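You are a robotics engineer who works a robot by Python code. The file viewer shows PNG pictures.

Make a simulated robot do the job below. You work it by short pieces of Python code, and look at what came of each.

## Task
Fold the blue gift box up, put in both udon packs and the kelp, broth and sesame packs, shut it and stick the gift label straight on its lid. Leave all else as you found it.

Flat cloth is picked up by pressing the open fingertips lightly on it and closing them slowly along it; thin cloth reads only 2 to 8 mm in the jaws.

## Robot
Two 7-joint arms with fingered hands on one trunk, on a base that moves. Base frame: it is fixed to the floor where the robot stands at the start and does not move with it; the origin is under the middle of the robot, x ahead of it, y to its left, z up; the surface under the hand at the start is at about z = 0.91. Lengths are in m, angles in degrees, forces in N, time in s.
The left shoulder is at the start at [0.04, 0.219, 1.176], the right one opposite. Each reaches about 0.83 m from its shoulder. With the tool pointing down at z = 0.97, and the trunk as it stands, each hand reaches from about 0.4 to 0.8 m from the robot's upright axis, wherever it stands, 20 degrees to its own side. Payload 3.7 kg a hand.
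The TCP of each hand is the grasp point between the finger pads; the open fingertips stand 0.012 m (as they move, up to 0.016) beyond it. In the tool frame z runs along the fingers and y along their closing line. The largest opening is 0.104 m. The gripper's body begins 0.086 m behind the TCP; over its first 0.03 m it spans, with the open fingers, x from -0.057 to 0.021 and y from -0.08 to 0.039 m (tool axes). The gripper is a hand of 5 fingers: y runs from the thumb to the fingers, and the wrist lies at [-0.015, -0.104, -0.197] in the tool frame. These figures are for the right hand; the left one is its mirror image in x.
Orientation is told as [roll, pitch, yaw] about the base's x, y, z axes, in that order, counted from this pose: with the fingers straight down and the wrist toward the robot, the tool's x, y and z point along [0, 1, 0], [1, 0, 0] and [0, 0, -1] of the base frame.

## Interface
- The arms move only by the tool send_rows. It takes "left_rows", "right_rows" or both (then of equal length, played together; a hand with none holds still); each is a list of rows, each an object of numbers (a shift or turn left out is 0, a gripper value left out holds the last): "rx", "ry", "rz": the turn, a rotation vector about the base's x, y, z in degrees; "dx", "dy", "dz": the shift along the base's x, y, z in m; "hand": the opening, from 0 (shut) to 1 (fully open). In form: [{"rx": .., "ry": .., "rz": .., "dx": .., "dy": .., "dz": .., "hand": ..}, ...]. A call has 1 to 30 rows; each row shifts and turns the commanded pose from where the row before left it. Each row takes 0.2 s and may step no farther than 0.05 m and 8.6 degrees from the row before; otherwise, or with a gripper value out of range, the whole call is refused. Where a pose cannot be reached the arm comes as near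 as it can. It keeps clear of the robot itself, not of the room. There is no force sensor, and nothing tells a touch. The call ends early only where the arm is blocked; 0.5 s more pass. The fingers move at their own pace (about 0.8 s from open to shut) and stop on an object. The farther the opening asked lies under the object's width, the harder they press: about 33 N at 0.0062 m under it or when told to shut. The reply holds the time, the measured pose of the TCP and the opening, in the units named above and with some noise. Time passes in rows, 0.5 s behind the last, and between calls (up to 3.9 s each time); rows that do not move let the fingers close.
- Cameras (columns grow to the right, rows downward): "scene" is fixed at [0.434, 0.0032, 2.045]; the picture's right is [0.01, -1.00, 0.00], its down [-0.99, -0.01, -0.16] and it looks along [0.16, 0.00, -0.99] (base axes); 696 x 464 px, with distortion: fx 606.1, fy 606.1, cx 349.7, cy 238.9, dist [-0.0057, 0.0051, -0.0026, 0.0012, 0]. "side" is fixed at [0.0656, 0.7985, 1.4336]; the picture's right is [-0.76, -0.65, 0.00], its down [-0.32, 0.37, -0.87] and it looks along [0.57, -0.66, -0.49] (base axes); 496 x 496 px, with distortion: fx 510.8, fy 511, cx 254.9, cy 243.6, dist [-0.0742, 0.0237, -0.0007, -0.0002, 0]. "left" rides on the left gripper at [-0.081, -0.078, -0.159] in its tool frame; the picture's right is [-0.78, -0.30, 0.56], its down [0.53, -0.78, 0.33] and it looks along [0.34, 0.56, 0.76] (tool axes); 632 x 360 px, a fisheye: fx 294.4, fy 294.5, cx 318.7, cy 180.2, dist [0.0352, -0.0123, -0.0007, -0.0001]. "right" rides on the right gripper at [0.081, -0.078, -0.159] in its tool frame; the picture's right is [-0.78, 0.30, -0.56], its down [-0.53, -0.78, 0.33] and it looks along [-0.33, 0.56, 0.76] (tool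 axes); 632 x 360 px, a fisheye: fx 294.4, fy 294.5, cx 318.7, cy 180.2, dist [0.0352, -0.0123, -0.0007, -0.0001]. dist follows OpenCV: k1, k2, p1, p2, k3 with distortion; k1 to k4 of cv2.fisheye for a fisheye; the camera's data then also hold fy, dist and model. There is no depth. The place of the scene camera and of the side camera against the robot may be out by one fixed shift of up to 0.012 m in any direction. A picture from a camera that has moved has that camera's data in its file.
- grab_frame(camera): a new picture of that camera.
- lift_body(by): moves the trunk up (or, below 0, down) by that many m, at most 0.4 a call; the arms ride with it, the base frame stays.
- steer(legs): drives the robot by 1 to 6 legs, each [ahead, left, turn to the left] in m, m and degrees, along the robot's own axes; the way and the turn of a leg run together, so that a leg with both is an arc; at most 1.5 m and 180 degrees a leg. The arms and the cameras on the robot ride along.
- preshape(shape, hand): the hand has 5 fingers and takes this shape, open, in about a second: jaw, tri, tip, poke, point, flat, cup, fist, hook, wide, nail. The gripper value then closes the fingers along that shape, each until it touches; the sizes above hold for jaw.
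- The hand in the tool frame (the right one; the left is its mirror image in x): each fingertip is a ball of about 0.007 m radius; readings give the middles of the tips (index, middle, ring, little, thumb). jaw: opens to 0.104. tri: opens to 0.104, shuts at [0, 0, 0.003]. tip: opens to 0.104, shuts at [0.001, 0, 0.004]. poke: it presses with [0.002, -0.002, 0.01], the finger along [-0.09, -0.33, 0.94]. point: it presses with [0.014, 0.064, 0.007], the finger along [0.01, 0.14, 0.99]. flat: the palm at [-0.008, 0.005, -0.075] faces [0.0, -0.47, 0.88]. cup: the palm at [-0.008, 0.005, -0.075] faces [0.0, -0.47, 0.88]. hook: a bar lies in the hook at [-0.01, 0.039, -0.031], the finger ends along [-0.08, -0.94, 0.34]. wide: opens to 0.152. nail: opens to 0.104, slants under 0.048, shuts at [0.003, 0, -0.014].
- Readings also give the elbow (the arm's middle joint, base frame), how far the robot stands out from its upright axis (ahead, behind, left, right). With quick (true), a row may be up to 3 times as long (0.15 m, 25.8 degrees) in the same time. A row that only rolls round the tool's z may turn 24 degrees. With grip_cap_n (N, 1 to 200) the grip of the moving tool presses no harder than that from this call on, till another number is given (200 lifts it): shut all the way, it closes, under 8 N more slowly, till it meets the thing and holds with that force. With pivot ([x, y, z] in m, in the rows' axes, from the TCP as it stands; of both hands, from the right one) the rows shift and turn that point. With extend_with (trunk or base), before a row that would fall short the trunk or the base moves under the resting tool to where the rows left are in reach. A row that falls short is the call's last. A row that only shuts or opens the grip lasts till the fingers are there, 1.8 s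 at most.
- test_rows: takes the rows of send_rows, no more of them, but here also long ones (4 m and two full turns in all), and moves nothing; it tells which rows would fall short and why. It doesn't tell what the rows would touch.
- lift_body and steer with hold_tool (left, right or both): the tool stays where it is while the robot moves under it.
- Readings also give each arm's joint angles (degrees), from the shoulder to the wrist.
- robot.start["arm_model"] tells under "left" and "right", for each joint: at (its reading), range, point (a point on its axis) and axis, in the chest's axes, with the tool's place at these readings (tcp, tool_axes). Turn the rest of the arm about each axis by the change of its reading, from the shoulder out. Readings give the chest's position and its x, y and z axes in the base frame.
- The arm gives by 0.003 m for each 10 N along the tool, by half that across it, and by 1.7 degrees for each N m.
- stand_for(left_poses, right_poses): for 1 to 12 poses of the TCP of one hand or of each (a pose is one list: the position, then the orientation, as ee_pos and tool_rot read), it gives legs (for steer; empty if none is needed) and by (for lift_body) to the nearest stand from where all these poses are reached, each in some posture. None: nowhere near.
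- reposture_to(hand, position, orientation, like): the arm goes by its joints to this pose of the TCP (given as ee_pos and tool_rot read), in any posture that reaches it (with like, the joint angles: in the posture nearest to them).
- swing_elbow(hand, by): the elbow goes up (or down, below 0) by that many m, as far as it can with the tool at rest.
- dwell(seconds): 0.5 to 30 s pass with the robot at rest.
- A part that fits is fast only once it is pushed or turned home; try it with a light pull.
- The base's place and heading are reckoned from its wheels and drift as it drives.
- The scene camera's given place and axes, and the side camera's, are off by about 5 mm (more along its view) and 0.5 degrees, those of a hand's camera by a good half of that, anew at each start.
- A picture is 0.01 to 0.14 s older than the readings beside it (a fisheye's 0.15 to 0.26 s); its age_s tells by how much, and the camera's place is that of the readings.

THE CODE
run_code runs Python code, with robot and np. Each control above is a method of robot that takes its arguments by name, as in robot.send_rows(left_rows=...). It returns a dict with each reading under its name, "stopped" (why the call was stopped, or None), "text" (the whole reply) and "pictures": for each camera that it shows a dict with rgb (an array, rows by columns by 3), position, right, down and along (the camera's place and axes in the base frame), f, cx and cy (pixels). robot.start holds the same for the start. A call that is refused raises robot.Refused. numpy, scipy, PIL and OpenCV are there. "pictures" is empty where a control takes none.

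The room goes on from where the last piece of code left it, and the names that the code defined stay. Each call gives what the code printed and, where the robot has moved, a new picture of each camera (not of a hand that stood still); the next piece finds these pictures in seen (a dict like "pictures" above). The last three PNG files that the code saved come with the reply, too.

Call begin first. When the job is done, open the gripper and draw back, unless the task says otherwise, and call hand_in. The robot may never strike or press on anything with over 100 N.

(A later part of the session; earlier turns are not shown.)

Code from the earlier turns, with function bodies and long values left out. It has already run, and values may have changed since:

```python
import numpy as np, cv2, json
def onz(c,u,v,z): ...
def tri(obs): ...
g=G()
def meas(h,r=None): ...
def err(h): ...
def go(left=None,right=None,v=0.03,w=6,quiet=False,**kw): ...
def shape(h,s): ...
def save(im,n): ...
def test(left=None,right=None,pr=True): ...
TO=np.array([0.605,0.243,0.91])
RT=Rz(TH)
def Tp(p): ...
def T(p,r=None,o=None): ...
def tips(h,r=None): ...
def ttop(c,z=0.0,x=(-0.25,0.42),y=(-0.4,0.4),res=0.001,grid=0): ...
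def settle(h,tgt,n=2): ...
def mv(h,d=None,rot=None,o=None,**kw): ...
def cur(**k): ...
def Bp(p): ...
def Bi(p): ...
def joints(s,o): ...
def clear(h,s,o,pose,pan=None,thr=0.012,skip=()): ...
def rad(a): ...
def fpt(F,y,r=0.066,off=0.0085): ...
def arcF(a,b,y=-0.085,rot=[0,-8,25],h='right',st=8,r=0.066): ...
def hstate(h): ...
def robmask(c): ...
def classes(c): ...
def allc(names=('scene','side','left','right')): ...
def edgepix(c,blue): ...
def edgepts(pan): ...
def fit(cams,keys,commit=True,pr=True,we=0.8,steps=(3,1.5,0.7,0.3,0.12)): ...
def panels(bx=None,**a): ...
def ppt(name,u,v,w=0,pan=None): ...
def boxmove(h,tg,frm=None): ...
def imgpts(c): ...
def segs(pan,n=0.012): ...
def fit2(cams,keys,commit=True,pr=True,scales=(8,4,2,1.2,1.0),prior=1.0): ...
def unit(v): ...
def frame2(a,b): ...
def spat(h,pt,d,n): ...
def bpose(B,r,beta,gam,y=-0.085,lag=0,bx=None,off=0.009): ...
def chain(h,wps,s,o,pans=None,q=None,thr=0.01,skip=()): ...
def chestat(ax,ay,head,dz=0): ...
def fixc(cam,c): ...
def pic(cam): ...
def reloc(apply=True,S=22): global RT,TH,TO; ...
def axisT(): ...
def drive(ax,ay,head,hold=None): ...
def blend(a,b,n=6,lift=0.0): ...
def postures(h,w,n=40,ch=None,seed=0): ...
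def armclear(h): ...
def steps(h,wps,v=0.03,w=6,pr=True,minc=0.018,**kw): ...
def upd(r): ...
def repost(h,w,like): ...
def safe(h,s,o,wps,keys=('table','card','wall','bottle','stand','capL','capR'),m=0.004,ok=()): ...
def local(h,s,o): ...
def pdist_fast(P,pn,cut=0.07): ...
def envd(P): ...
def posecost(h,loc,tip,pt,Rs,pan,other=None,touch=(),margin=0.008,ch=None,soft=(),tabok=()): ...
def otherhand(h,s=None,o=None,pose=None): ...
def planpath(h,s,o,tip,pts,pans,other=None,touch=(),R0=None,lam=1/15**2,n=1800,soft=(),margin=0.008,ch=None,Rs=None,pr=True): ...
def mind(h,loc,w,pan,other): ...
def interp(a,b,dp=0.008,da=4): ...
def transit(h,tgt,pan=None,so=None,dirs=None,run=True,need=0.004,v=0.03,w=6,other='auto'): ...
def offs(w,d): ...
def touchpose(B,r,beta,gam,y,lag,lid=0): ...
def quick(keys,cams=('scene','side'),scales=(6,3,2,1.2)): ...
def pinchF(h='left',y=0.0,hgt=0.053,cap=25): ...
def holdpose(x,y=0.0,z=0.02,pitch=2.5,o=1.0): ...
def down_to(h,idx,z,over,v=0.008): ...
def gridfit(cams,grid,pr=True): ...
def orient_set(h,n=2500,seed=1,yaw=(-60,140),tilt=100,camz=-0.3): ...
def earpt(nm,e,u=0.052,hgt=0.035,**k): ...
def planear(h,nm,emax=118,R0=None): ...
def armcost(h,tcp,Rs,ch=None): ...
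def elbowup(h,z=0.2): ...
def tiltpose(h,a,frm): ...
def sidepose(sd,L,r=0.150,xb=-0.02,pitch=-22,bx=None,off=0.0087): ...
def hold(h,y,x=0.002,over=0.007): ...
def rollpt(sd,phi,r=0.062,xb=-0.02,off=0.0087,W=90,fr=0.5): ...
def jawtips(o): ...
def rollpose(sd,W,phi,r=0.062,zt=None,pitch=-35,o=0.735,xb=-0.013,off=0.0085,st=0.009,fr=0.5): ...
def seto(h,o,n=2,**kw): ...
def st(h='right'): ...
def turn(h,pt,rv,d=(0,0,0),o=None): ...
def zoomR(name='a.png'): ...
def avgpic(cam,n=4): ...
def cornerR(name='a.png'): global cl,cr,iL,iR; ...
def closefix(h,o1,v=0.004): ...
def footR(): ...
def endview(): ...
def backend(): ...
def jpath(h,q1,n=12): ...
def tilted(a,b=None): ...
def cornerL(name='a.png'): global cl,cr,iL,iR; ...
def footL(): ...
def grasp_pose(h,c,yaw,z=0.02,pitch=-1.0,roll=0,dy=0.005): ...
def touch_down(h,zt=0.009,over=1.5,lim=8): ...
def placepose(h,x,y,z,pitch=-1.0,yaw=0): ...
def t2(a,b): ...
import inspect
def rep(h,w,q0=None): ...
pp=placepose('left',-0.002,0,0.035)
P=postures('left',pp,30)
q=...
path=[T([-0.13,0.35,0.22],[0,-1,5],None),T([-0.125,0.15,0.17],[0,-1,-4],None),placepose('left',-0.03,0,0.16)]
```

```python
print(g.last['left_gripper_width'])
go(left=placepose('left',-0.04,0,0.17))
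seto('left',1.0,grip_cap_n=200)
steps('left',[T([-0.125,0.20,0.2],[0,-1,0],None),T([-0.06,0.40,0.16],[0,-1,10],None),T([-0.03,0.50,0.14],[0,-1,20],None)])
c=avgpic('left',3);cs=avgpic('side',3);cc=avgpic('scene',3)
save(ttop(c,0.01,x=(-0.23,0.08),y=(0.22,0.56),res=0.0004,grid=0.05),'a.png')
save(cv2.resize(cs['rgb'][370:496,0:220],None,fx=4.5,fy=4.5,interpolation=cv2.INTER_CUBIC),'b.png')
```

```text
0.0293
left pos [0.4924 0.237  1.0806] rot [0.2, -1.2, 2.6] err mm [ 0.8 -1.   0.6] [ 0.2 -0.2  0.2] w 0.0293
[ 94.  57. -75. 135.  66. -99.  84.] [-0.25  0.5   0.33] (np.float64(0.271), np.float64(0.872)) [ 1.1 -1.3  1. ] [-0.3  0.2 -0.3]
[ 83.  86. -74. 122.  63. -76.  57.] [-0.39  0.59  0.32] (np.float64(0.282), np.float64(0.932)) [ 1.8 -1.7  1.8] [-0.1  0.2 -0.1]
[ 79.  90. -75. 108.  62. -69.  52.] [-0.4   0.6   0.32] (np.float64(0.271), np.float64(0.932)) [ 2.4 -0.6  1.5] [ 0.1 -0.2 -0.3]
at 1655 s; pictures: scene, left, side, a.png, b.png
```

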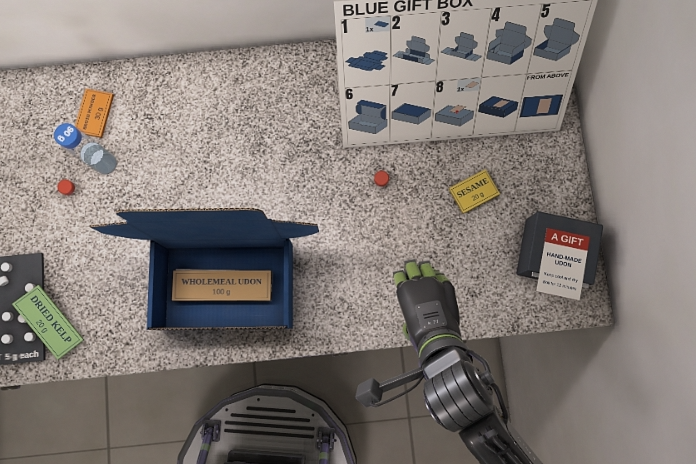

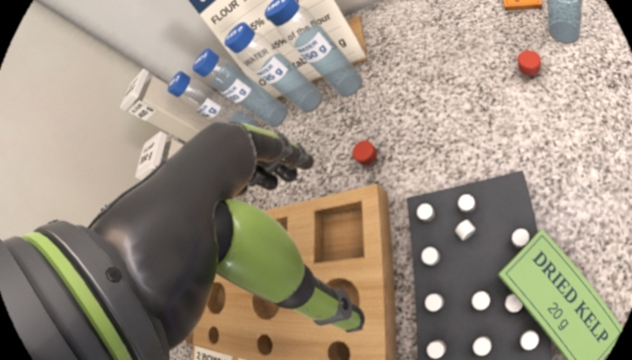

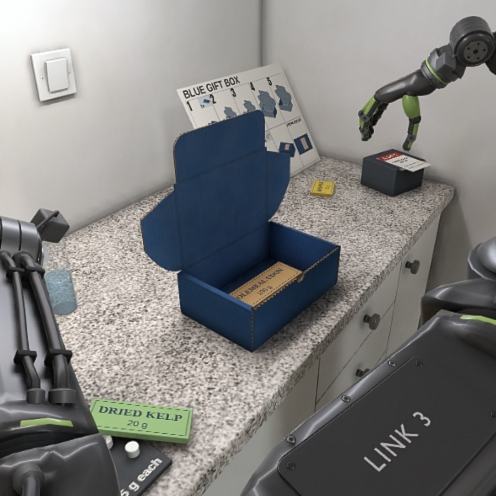

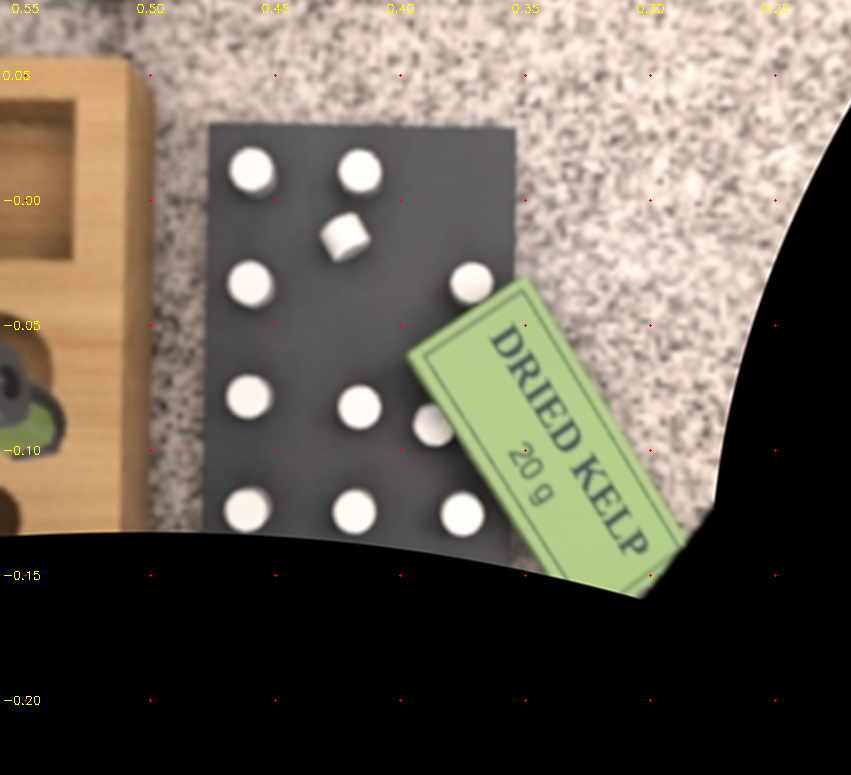

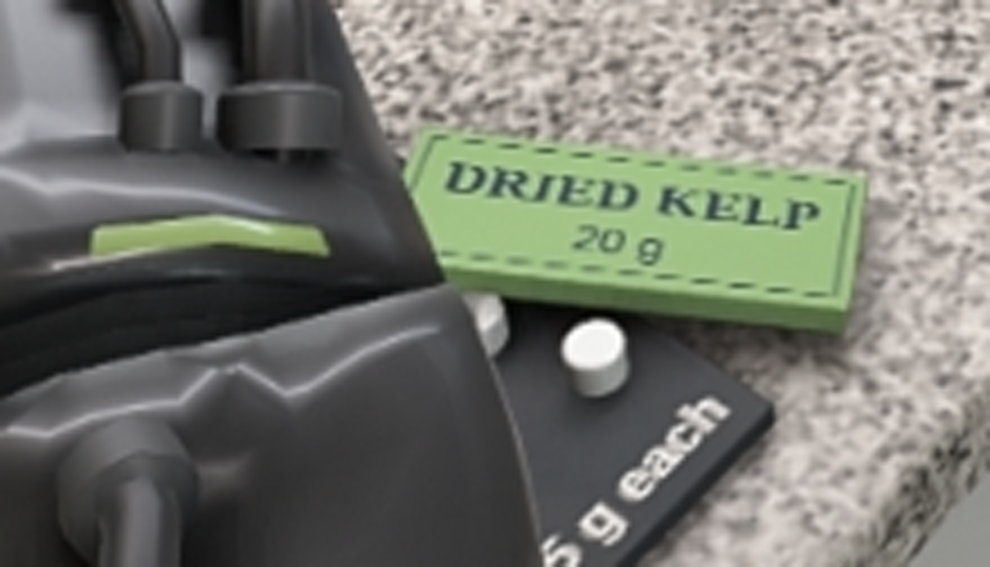

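```python
steps('left',[T([-0.12,0.47,0.14],[0,-1,20],None)])
c=avgpic('left',3);cs=avgpic('side',3);cc=avgpic('scene',3)
def crop(c,u0,v0,u1,v1,s,step=10):
    im=cv2.resize(np.ascontiguousarray(c['rgb'][v0:v1,u0:u1]),None,fx=s,fy=s,interpolation=cv2.INTER_CUBIC).astype(np.uint8)
    for u in range(int(np.ceil(u0/step))*step,u1,step):
        x=int((u-u0+.5)*s);cv2.line(im,(x,0),(x,6),(255,255,0),1)
        if u%(2*step)==0: cv2.putText(im,str(u),(x-12,18),0,.4,(255,255,0),1)
    for v in range(int(np.ceil(v0/step))*step,v1,step):
        y=int((v-v0+.5)*s);cv2.line(im,(0,y),(6,y),(255,255,0),1)
        if v%(2*step)==0: cv2.putText(im,str(v),(8,y+4),0,.4,(255,255,0),1)
    return im
def quad(c,col='green',roi=None):
    hsv=cv2.cvtColor(c['rgb'].astype(np.uint8),cv2.COLOR_RGB2HSV);H,S,V=hsv[...,0],hsv[...,1],hsv[...,2]
    return H,S,V
save(crop(cc,0,250,120,370,7),'a.png');save(crop(c,380,130,632,360,4),'b.png');save(crop(cs,0,380,220,496,4.5),'c.png')
```

```text
[ 77. 103. -74. 129.  61. -70.  62.] [-0.48  0.6   0.34] (np.float64(0.281), np.float64(0.932)) [ 1.5 -0.7  1.2] [ 0.2 -0.2 -0.3]
at 1656 s; pictures: scene, left, side, a.png, b.png, c.png
```

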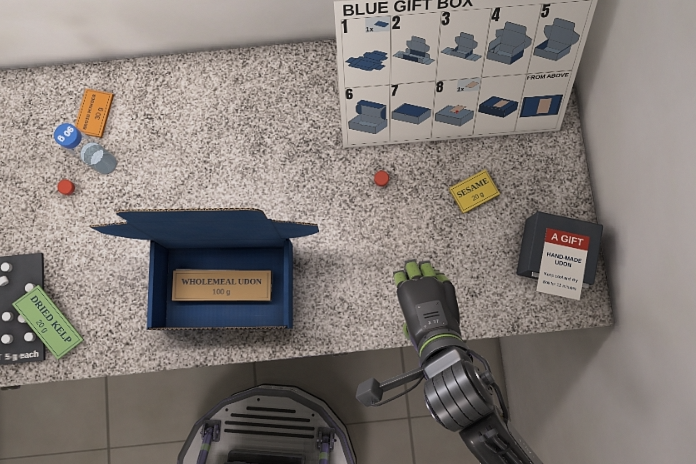

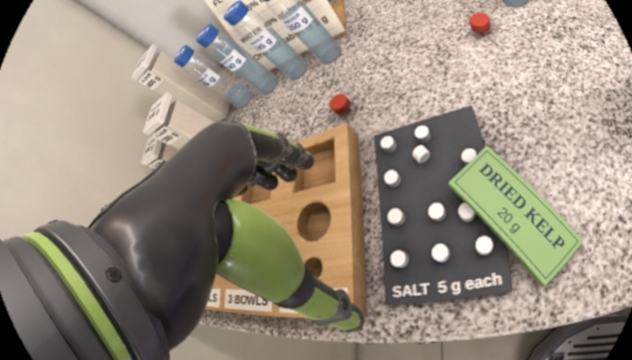

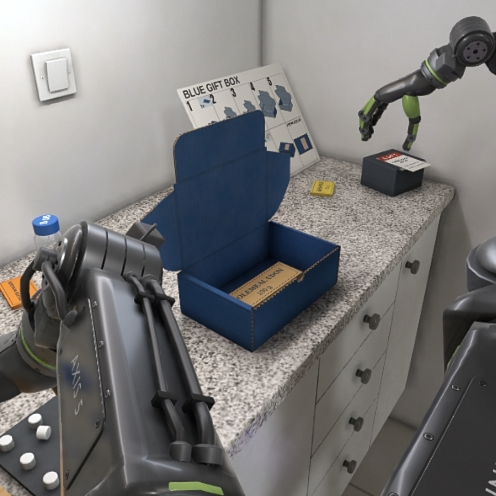

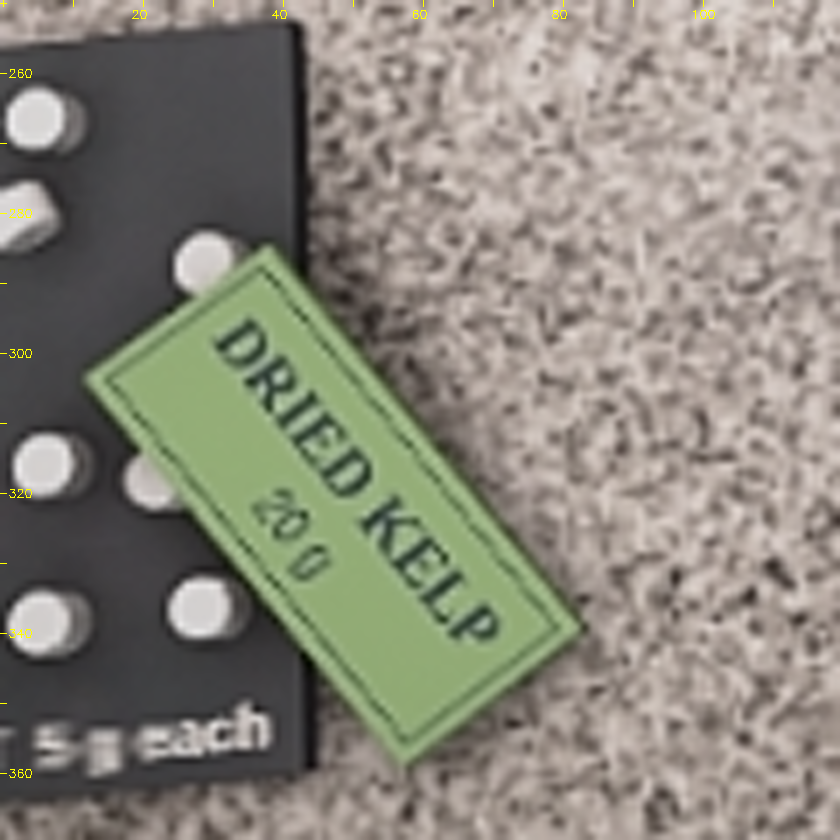

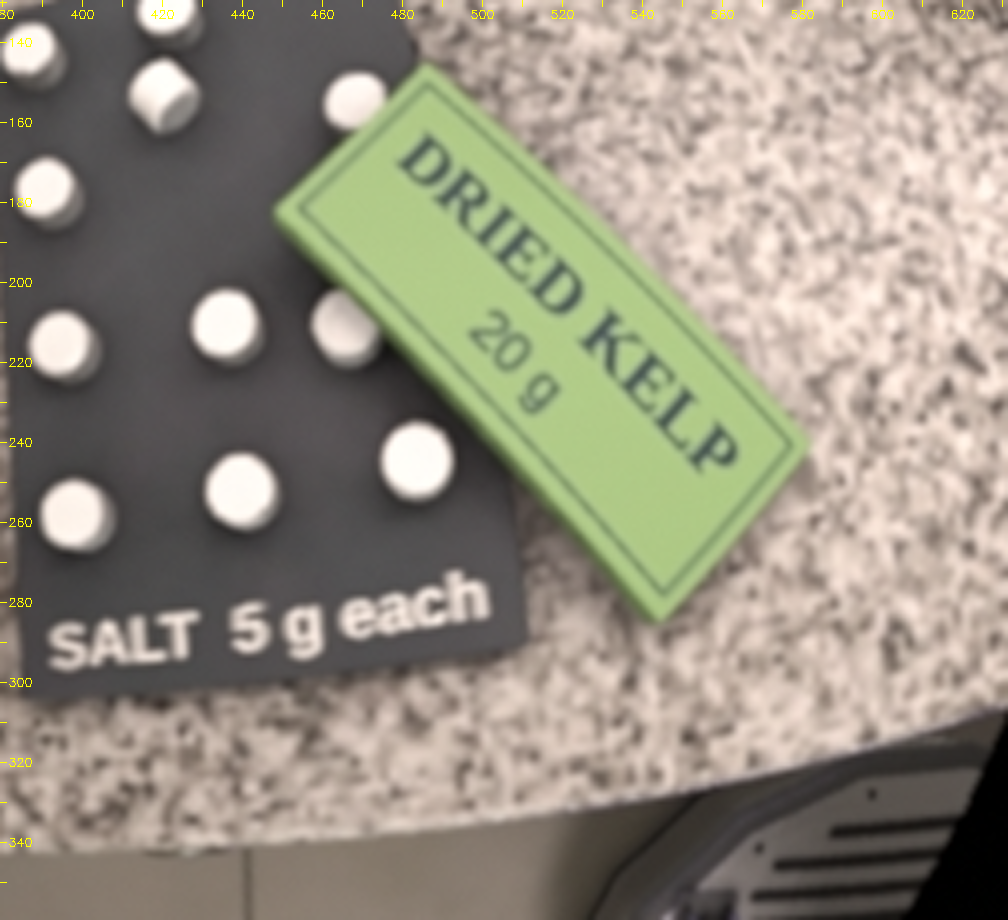

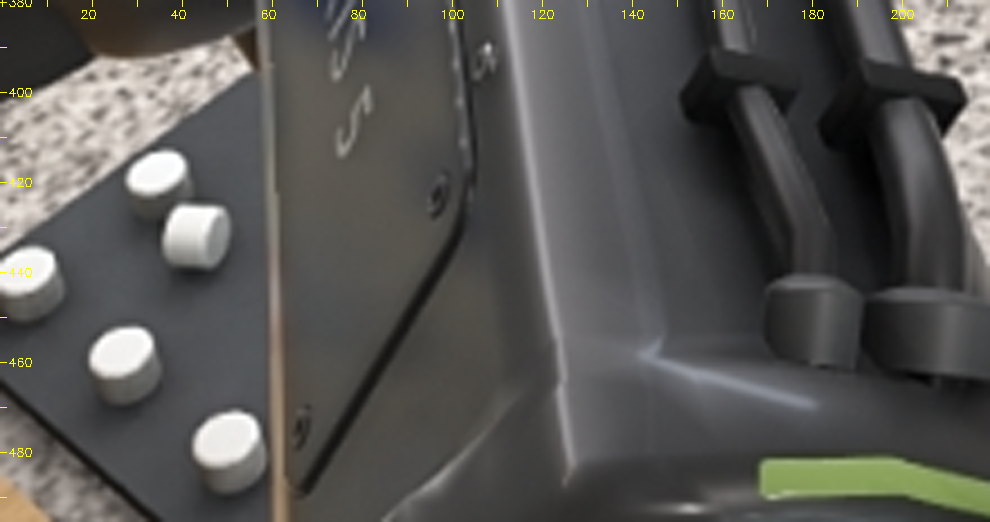

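```python
S_=[(37.8,284.4),(11.5,303.8),(57.4,359.1),(83.1,339.2)];L_=[(485.5,145),(448.3,181.3),(545,284.5),(582.5,240.8)]
KC=[]
for a,b in zip(S_,L_):
    p,r=tri([(cc,)+a,(c,)+b]);KC.append(Tp(p));print(Tp(p).round(4),r)
KC=np.array(KC);print([np.linalg.norm(KC[i]-KC[(i+1)%4]).round(4) for i in range(4)])
for a,b in[((28,336.3),(483.5,244.3)),((5.4,338.5),(439.3,251.8)),((6,316),(435.3,209.8)),((4.6,266.5),(421,131.5))]:
    p,r=tri([(cc,)+a,(c,)+b]);print('tab top',Tp(p).round(4),r)
for a,b in[((41.5,253),(472,107)),((43.5,359),(511,290))]:
    p,r=tri([(cc,)+a,(c,)+b]);print('tray',Tp(p).round(4),r)
for a,b in[((27,459),(390.3,175.8)),((50,477.5),(394,215)),((34.7,417.5),(421,131.5))]:
    p,r=tri([(cs,)+a,(c,)+b]);print('tab top side',Tp(p).round(4),r)
```

```text
[-0.0335  0.3526  0.0226] [0.0024, 0.0024]
[-0.0652  0.3959  0.0332] [0.0029, 0.0029]
[-0.1722  0.326   0.0067] [0.0018, 0.0018]
[-0.1413  0.2809  0.0001] [0.0011, 0.0011]
[np.float64(0.0547), np.float64(0.1306), np.float64(0.055), np.float64(0.1314)]
tab top [-0.1255  0.3767  0.0122] [0.0022, 0.0022]
tab top [-0.1247  0.4196  0.0103] [0.0027, 0.0027]
tab top [-0.0842  0.416   0.0156] [0.0031, 0.0031]
tab top [0.0057 0.4149 0.02  ] [0.002, 0.002]
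tray [0.027  0.3531 0.0046] [0.0014, 0.0014]
tray [-0.1699  0.3575 -0.0054] [0.001, 0.001]
tab top side [-0.0378  0.4571  0.0197] [0.0033, 0.0033]
tab top side [-0.0819  0.4575  0.0209] [0.0032, 0.0032]
tab top side [0.0027 0.4147 0.0241] [0.002, 0.002]
at 1656 s; pictures: none, as the robot has not moved
```

```python
ZK=[0.027,0.038,0.019,0.010]
KC=np.array([Tp(onz(c,u,v,TO[2]+z)) for (u,v),z in zip(L_,ZK)]);print(KC.round(4),[np.linalg.norm(KC[i]-KC[(i+1)%4]).round(4) for i in range(4)])
def unit(v): v=np.array(v,float);return v/np.linalg.norm(v)
def kpose(KC,s=-0.025,up=0.0,cross=8):
    ex=unit(KC[0]+KC[1]-KC[2]-KC[3]);eyh=unit([ex[1],-ex[0],0]);ey=unit(eyh*np.cos(np.radians(cross))-np.array([0,0,1])*np.sin(np.radians(cross)));ey=unit(ey-ex*(ey@ex));ez=np.cross(ex,ey)
    R=np.c_[ex,ey,ez];ctr=KC.mean(0)+s*ex+ez*0.0055
    return T(ctr-R@[0,-0.002,0.0045]+[0,0,up],R,None)
w=kpose(KC,up=0.06);print(rep('left',kpose(KC)))
seto('left',0.68)
steps('left',[T([-0.12,0.37,0.13],[0,0,-20],None),w]);settle('left',w)
c=avgpic('left',3);save(crop(c,250,100,600,360,3),'a.png')
```

```text
[[-0.0334  0.3539  0.027 ]
 [-0.0645  0.397   0.038 ]
 [-0.1703  0.3277  0.019 ]
 [-0.1411  0.2839  0.01  ]] [np.float64(0.0542), np.float64(0.128), np.float64(0.0534), np.float64(0.1296)]
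(array([ 67.,  84., -84., 122.,  74., -48.,  -7.]), 0.0, 'elbow', array([-0.375,  0.586,  0.296]), 'wrist', array([-0.176,  0.382,  0.229]), 'margin', np.float64(22.0))
[ 74.  98. -73. 129.  77. -56.  27.] [-0.45  0.6   0.33] (np.float64(0.274), np.float64(0.931)) [ 0.9 -1.2  0.7] [-0.2 -0.2 -0.3]
[ 70.  86. -74. 125.  82. -57.  -9.] [-0.38  0.59  0.31] (np.float64(0.236), np.float64(0.931)) [ 0.8 -1.3  3. ] [-0.1 -0.1 -0. ]
at 1662 s; pictures: scene, left, side, a.png
```

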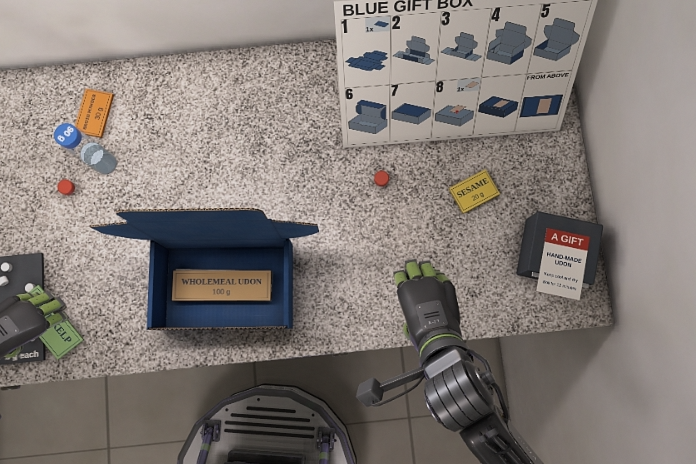

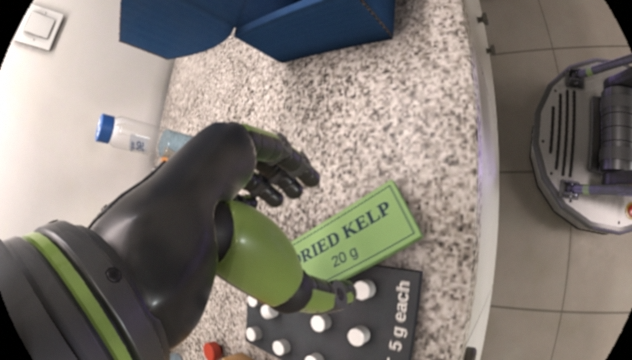

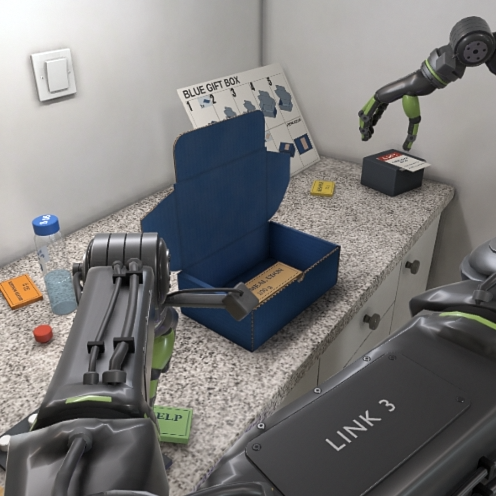

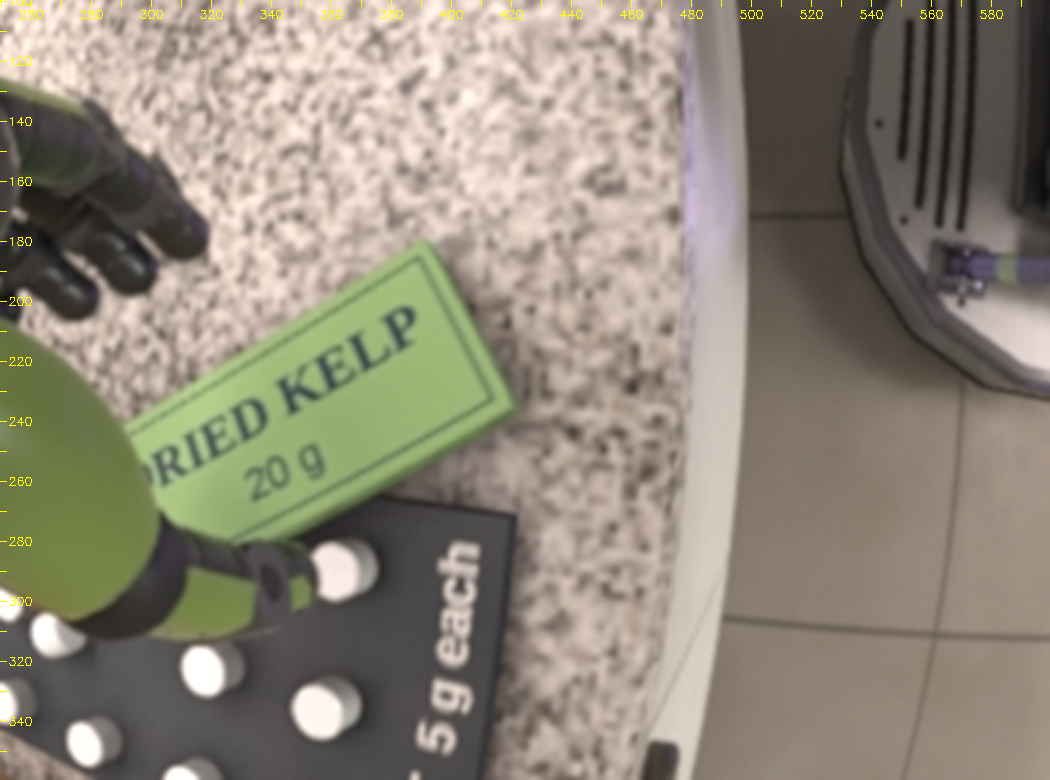

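```python
def pT(c,u,v,z): return Tp(onz(c,u,v,TO[2]+z))
print(pT(c,250+422/3-.5,100+240/3-.5,0.010).round(4),pT(c,250+510/3-.5,100+405/3-.5,0.019).round(4),'tab',pT(c,250+335/3-.5,100+572/3-.5,0.02).round(4),pT(c,250+321/3-.5,100+711/3-.5,0.02).round(4))
print(tips('left').round(4)-[0,0,0.06])
w=kpose(KC,up=0.012);go(left=w,v=0.012);settle('left',w)
print(tips('left').round(4))
c=avgpic('left',3);save(crop(c,250,100,500,360,4),'a.png')
```

```text
[-0.1383  0.2804  0.01  ] [-0.1682  0.3236  0.019 ] tab [-0.1228  0.3724  0.02  ] [-0.1223  0.4136  0.02  ]
[[-0.1021  0.2882  0.0086]
 [-0.0892  0.2976  0.0105]
 [-0.0744  0.3058  0.0171]
 [-0.0631  0.3105  0.0314]
 [-0.1452  0.3605  0.0221]]
left pos [0.4435 0.5492 0.9435] rot [8.0, 7.8, -48.6] err mm [ 1.3 -0.2  2.7] [-0.1  0.1  0.1] w 0.0707
[[-0.1007  0.2883  0.0182]
 [-0.0878  0.2976  0.0202]
 [-0.0731  0.3058  0.0269]
 [-0.0618  0.3105  0.0413]
 [-0.1439  0.3606  0.0315]]
at 1665 s; pictures: scene, left, side, a.png
```

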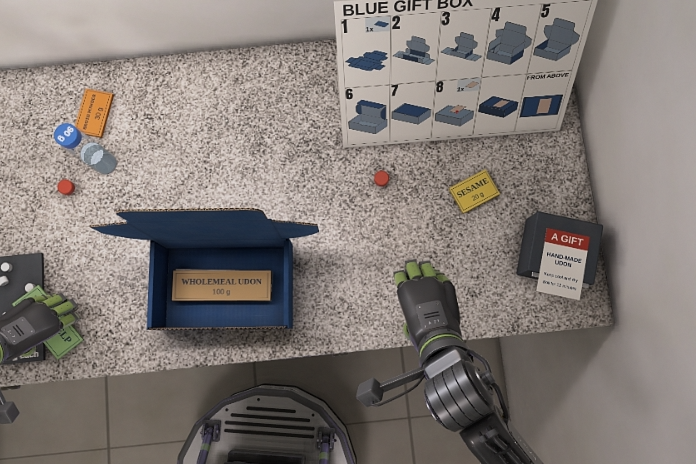

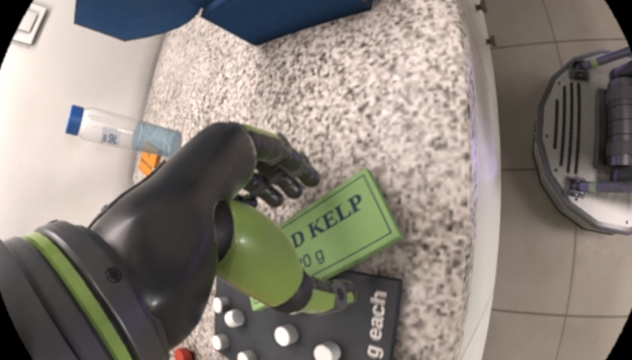

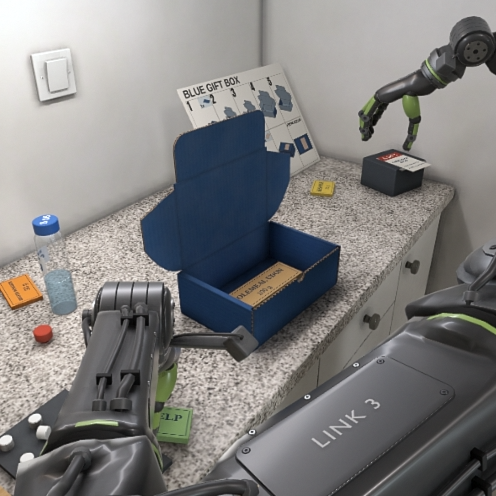

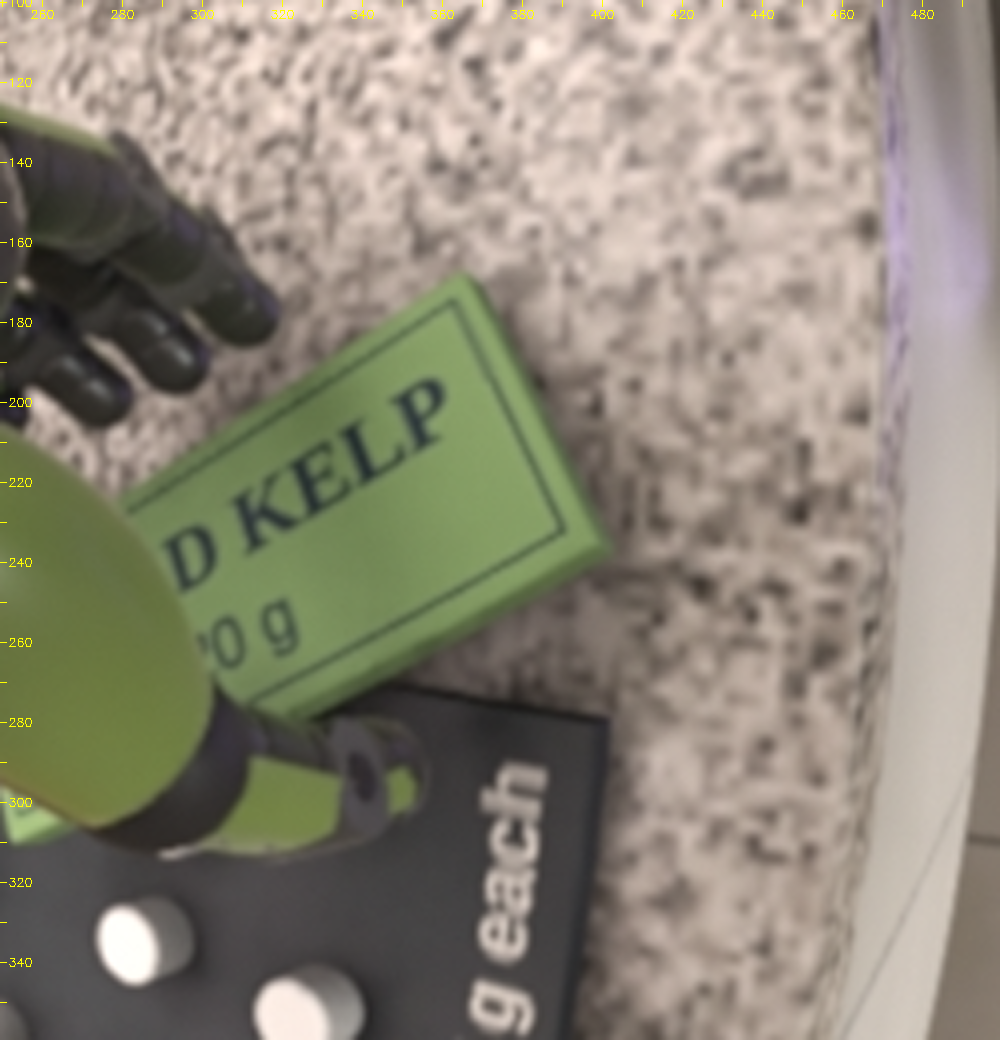

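```python
mv('left',[0,0,-0.006],quiet=True)
touch_down('left',zt=0.008,lim=4)
mv('left',[0,0,0.0005],quiet=True)
p0=meas('left')[0]
carry=[T([-0.125,0.318,0.06],[0,0,-55],None),T([-0.125,0.25,0.07],[0,0,-40],None),T([-0.13,0.20,0.115],[0,0,-25],None),T([-0.125,0.10,0.12],[0,0,-8],None),placepose('left',-0.012,-0.025,0.115,0)]
print(test(left=carry,pr=False)[:80])
for w in carry: print(clear('left','jaw',0.5,w,cur(),thr=0.02))
seto('left',0.3,n=5,grip_cap_n=10)
print(g.last['left_gripper_width'],tips('left').round(4))
mv('left',[0,0,0.015],v=0.006)
c=pic('left');save(crop(c,200,100,500,360,3),'a.png')
```

```text
[0.0131 0.0151 0.0264] 1.0
[0.0099 0.0119 0.0232] -0.7
[0.0089 0.0109 0.0222] -0.2
[0.0084 0.0104 0.0215] 0.7
every row is in reach
left fingertips at the last pose, as now bent (base frame)
{}
{}
{}
{}
{}
0.0481 [[-0.107   0.2988  0.0083]
 [-0.0922  0.3076  0.0114]
 [-0.0793  0.3148  0.0167]
 [-0.069   0.3254  0.0321]
 [-0.138   0.3545  0.0186]]
left pos [0.4442 0.5508 0.9441] rot [8.1, 7.8, -48.6] err mm [1.5 0.  2.9] [-0.3  0.1  0.2] w 0.0481
at 1671 s; pictures: scene, left, side, a.png
```

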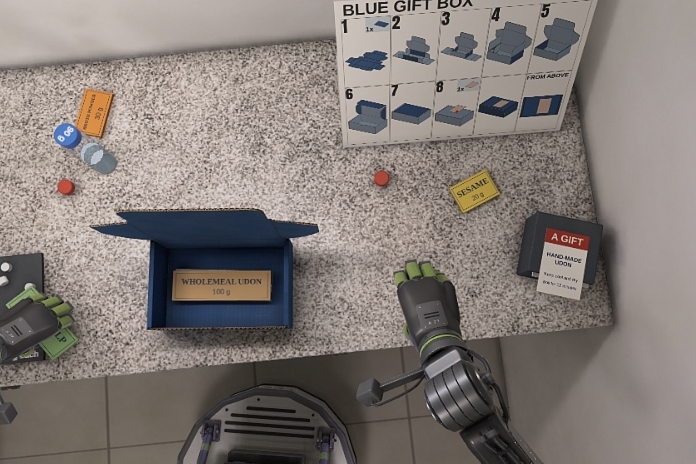

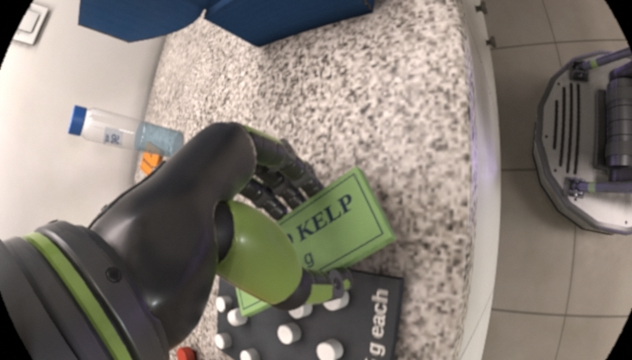

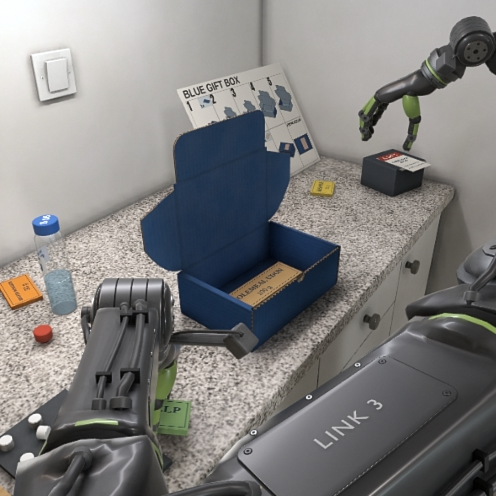

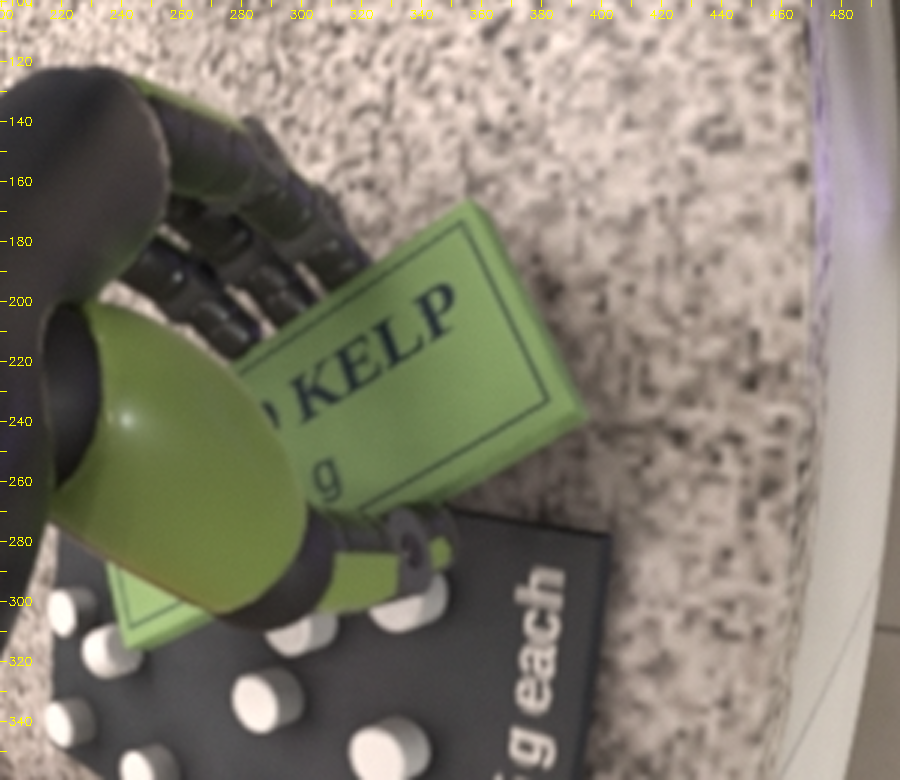

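```python
go(left=carry+[placepose('left',-0.003,-0.025,0.085,0),placepose('left',-0.001,-0.025,0.044,0)],v=0.025,w=6)
c=pic('left');save(crop(c,200,60,560,360,2.5),'a.png');print(tips('left').round(4),Bi(meas('left')[0]) if False else '')
```

```text
left pos [0.532  0.2126 0.9547] rot [-0.1, -0.1, 2.4] err mm [ 0.4 -2.   0.7] [-0.1 -0.1  0. ] w 0.0481
[[-0.0447 -0.0279  0.0408]
 [-0.0425 -0.0105  0.0414]
 [-0.0407  0.0047  0.0447]
 [-0.0444  0.0214  0.0574]
 [-0.1082 -0.0167  0.0413]]
at 1676 s; pictures: scene, left, side, a.png
```

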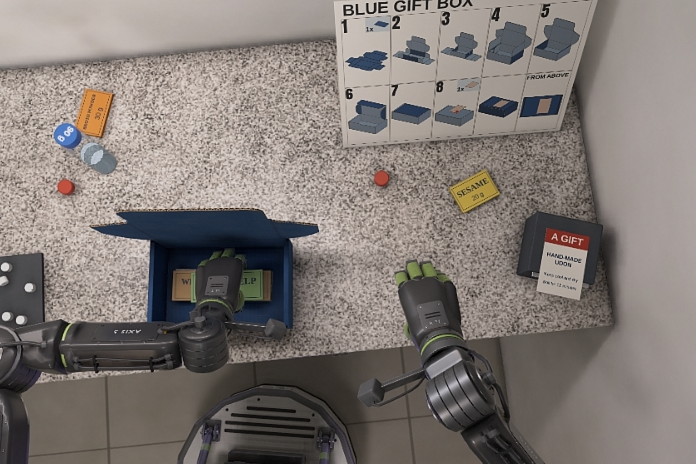

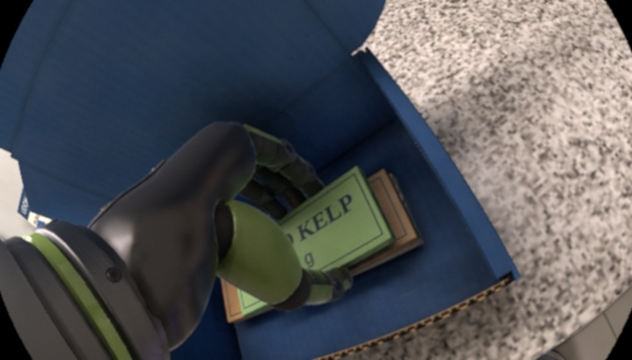

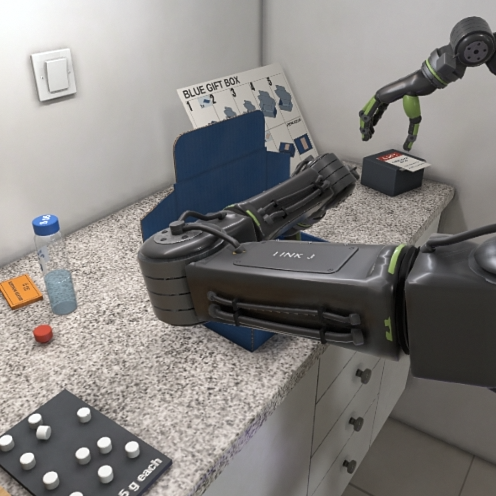

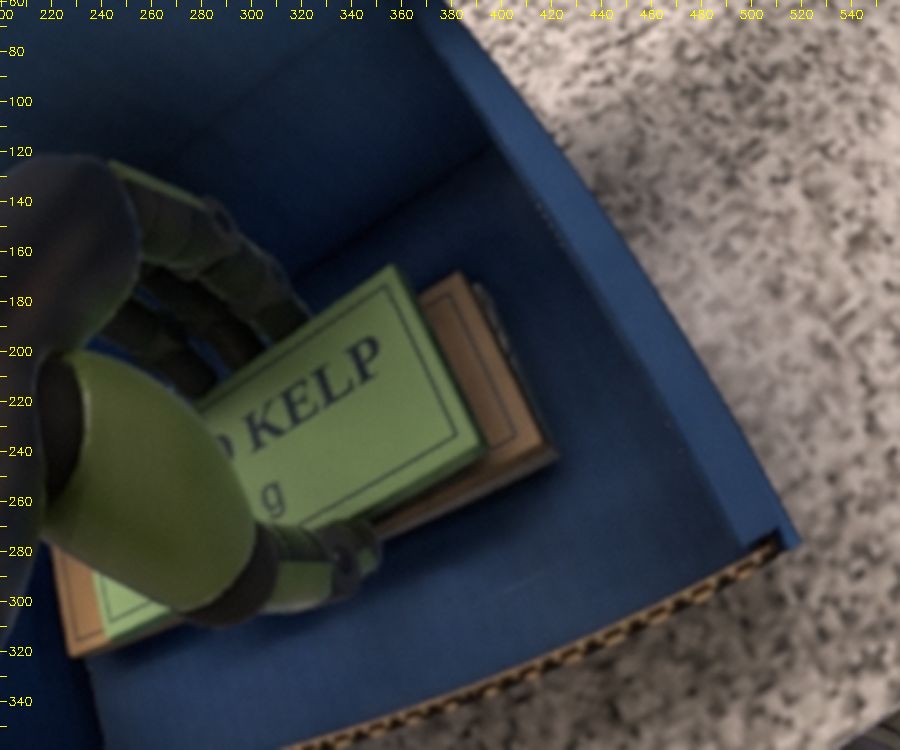

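```python
def setdown(h,zmin,n=8,st=0.0015):
    e0=(err(h)[0]@RT)[2]
    for i in range(n):
        mv(h,[0,0,-st],quiet=True);t=tips(h)[[0,1,4],2];e=(err(h)[0]@RT)[2]-e0;print(t.round(4),round(e,1))
        if t.min()<zmin or e>3.2: break
mv('left',[0,0.002,-0.006],quiet=True,v=0.01)
setdown('left',0.0305)
seto('left',0.64,n=3,grip_cap_n=200)
go(left=[placepose('left',-0.002,-0.023,0.085,0),placepose('left',-0.025,-0.02,0.125,0)],v=0.015)
steps('left',[T([-0.125,0.12,0.14],[0,0,-4],None),T([-0.10,0.30,0.12],[0,0,0],None),T([-0.03,0.45,0.07],[0,0,0],None)])
c=avgpic('left',3);save(ttop(c,0.02,x=(-0.16,0.06),y=(0.32,0.51),res=0.00025,grid=0.05),'a.png')
```

```text
[0.0342 0.0349 0.0349] -0.7
[0.0329 0.0336 0.0336] -0.5
[0.0309 0.0316 0.0316] -1.0
[0.0305 0.0311 0.031 ] -0.0
left pos [0.5093 0.2174 1.037 ] rot [-0.1, -0.1, 2.4] err mm [ 1.9 -1.2  2. ] [-0.1 -0.1  0. ] w 0.0692
[  81.   41.  -76.  131.   52. -102.   88.] [-0.2   0.43  0.28] (np.float64(0.217), np.float64(0.803)) [1.1 0.7 2. ] [-0.2 -0.2 -0.2]
[ 74.  78. -72. 134.  56. -79.  68.] [-0.34  0.58  0.3 ] (np.float64(0.256), np.float64(0.931)) [ 1.8 -0.8  0.7] [-0.1  0.1 -0.1]
[ 66.  88. -74. 108.  65. -51.  38.] [-0.39  0.59  0.31] (np.float64(0.215), np.float64(0.933)) [1.8 0.8 1.2] [-0.2  0.2 -0.4]
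at 1689 s; pictures: scene, left, side, a.png
```

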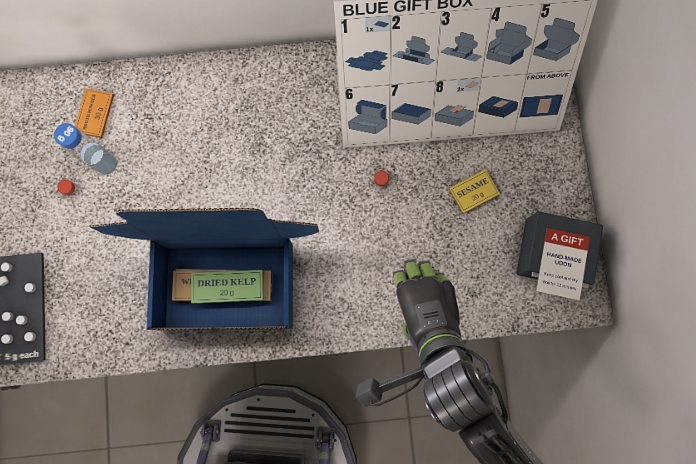

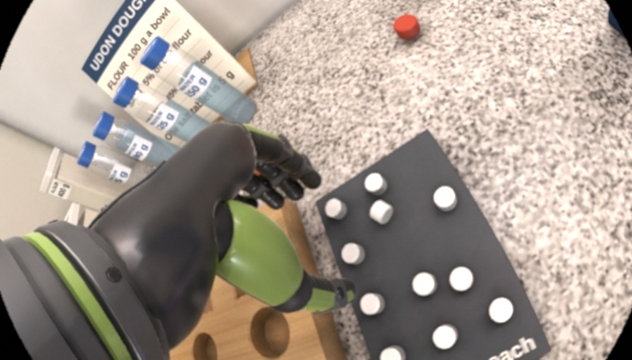

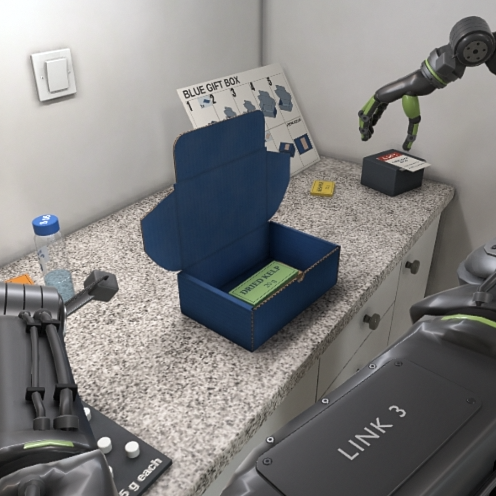

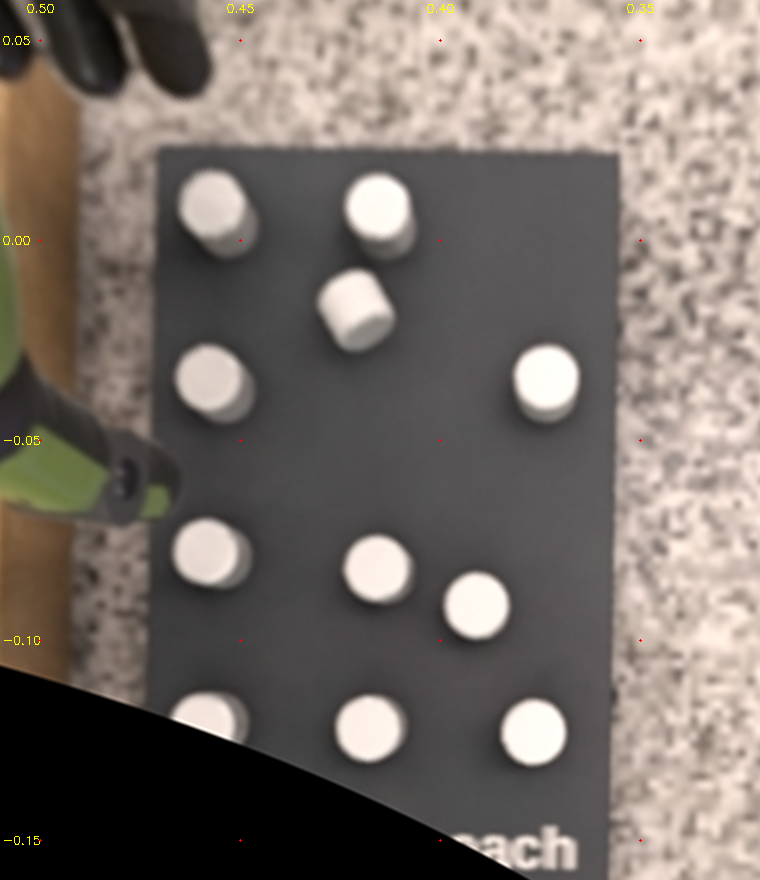

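```python
go(left=T([-0.03,0.43,0.10],[0,0,-40],None))
shape('left','tip')
for o in[0.3,0.16]:
    seto('left',o,n=4);print(o,g.last['left_gripper_width'],np.array(g.last['left_fingertips']))
seto('left',0.28,n=3)
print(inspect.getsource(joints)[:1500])
c=avgpic('left',3);save(crop(c,200,100,500,360,3),'a.png')
```

```text
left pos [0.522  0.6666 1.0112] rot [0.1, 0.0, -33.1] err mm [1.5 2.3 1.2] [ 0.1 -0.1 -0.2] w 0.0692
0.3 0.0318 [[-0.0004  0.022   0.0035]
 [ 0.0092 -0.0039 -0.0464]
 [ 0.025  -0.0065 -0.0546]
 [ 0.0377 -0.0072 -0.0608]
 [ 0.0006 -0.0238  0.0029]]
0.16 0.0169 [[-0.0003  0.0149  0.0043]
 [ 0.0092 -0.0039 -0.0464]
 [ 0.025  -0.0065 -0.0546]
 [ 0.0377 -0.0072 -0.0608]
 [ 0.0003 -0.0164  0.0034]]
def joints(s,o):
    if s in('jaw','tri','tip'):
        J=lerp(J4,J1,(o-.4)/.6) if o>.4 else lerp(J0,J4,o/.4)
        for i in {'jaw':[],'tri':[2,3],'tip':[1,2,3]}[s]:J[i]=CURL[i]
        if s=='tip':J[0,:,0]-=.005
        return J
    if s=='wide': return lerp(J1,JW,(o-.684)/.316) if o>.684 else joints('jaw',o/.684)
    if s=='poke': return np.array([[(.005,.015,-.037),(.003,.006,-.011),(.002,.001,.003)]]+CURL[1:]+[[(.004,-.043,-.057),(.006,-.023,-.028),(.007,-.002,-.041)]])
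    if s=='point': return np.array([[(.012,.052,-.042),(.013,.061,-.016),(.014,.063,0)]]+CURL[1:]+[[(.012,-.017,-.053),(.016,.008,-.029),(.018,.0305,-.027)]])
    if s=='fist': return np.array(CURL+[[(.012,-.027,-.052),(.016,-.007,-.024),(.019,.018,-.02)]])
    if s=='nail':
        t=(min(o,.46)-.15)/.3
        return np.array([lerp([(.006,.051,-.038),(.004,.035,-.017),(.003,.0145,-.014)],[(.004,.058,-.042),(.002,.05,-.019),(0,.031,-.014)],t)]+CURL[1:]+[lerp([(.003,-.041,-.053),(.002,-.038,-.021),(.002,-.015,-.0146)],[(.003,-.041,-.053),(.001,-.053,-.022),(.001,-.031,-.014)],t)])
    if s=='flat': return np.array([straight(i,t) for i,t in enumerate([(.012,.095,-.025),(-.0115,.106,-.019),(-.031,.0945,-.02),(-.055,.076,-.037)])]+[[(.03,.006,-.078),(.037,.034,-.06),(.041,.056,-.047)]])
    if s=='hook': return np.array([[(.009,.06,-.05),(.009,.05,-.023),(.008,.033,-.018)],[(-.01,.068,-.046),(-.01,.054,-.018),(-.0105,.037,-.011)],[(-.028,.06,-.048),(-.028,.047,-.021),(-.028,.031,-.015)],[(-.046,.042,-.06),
at 1697 s; pictures: scene, left, side, a.png
```

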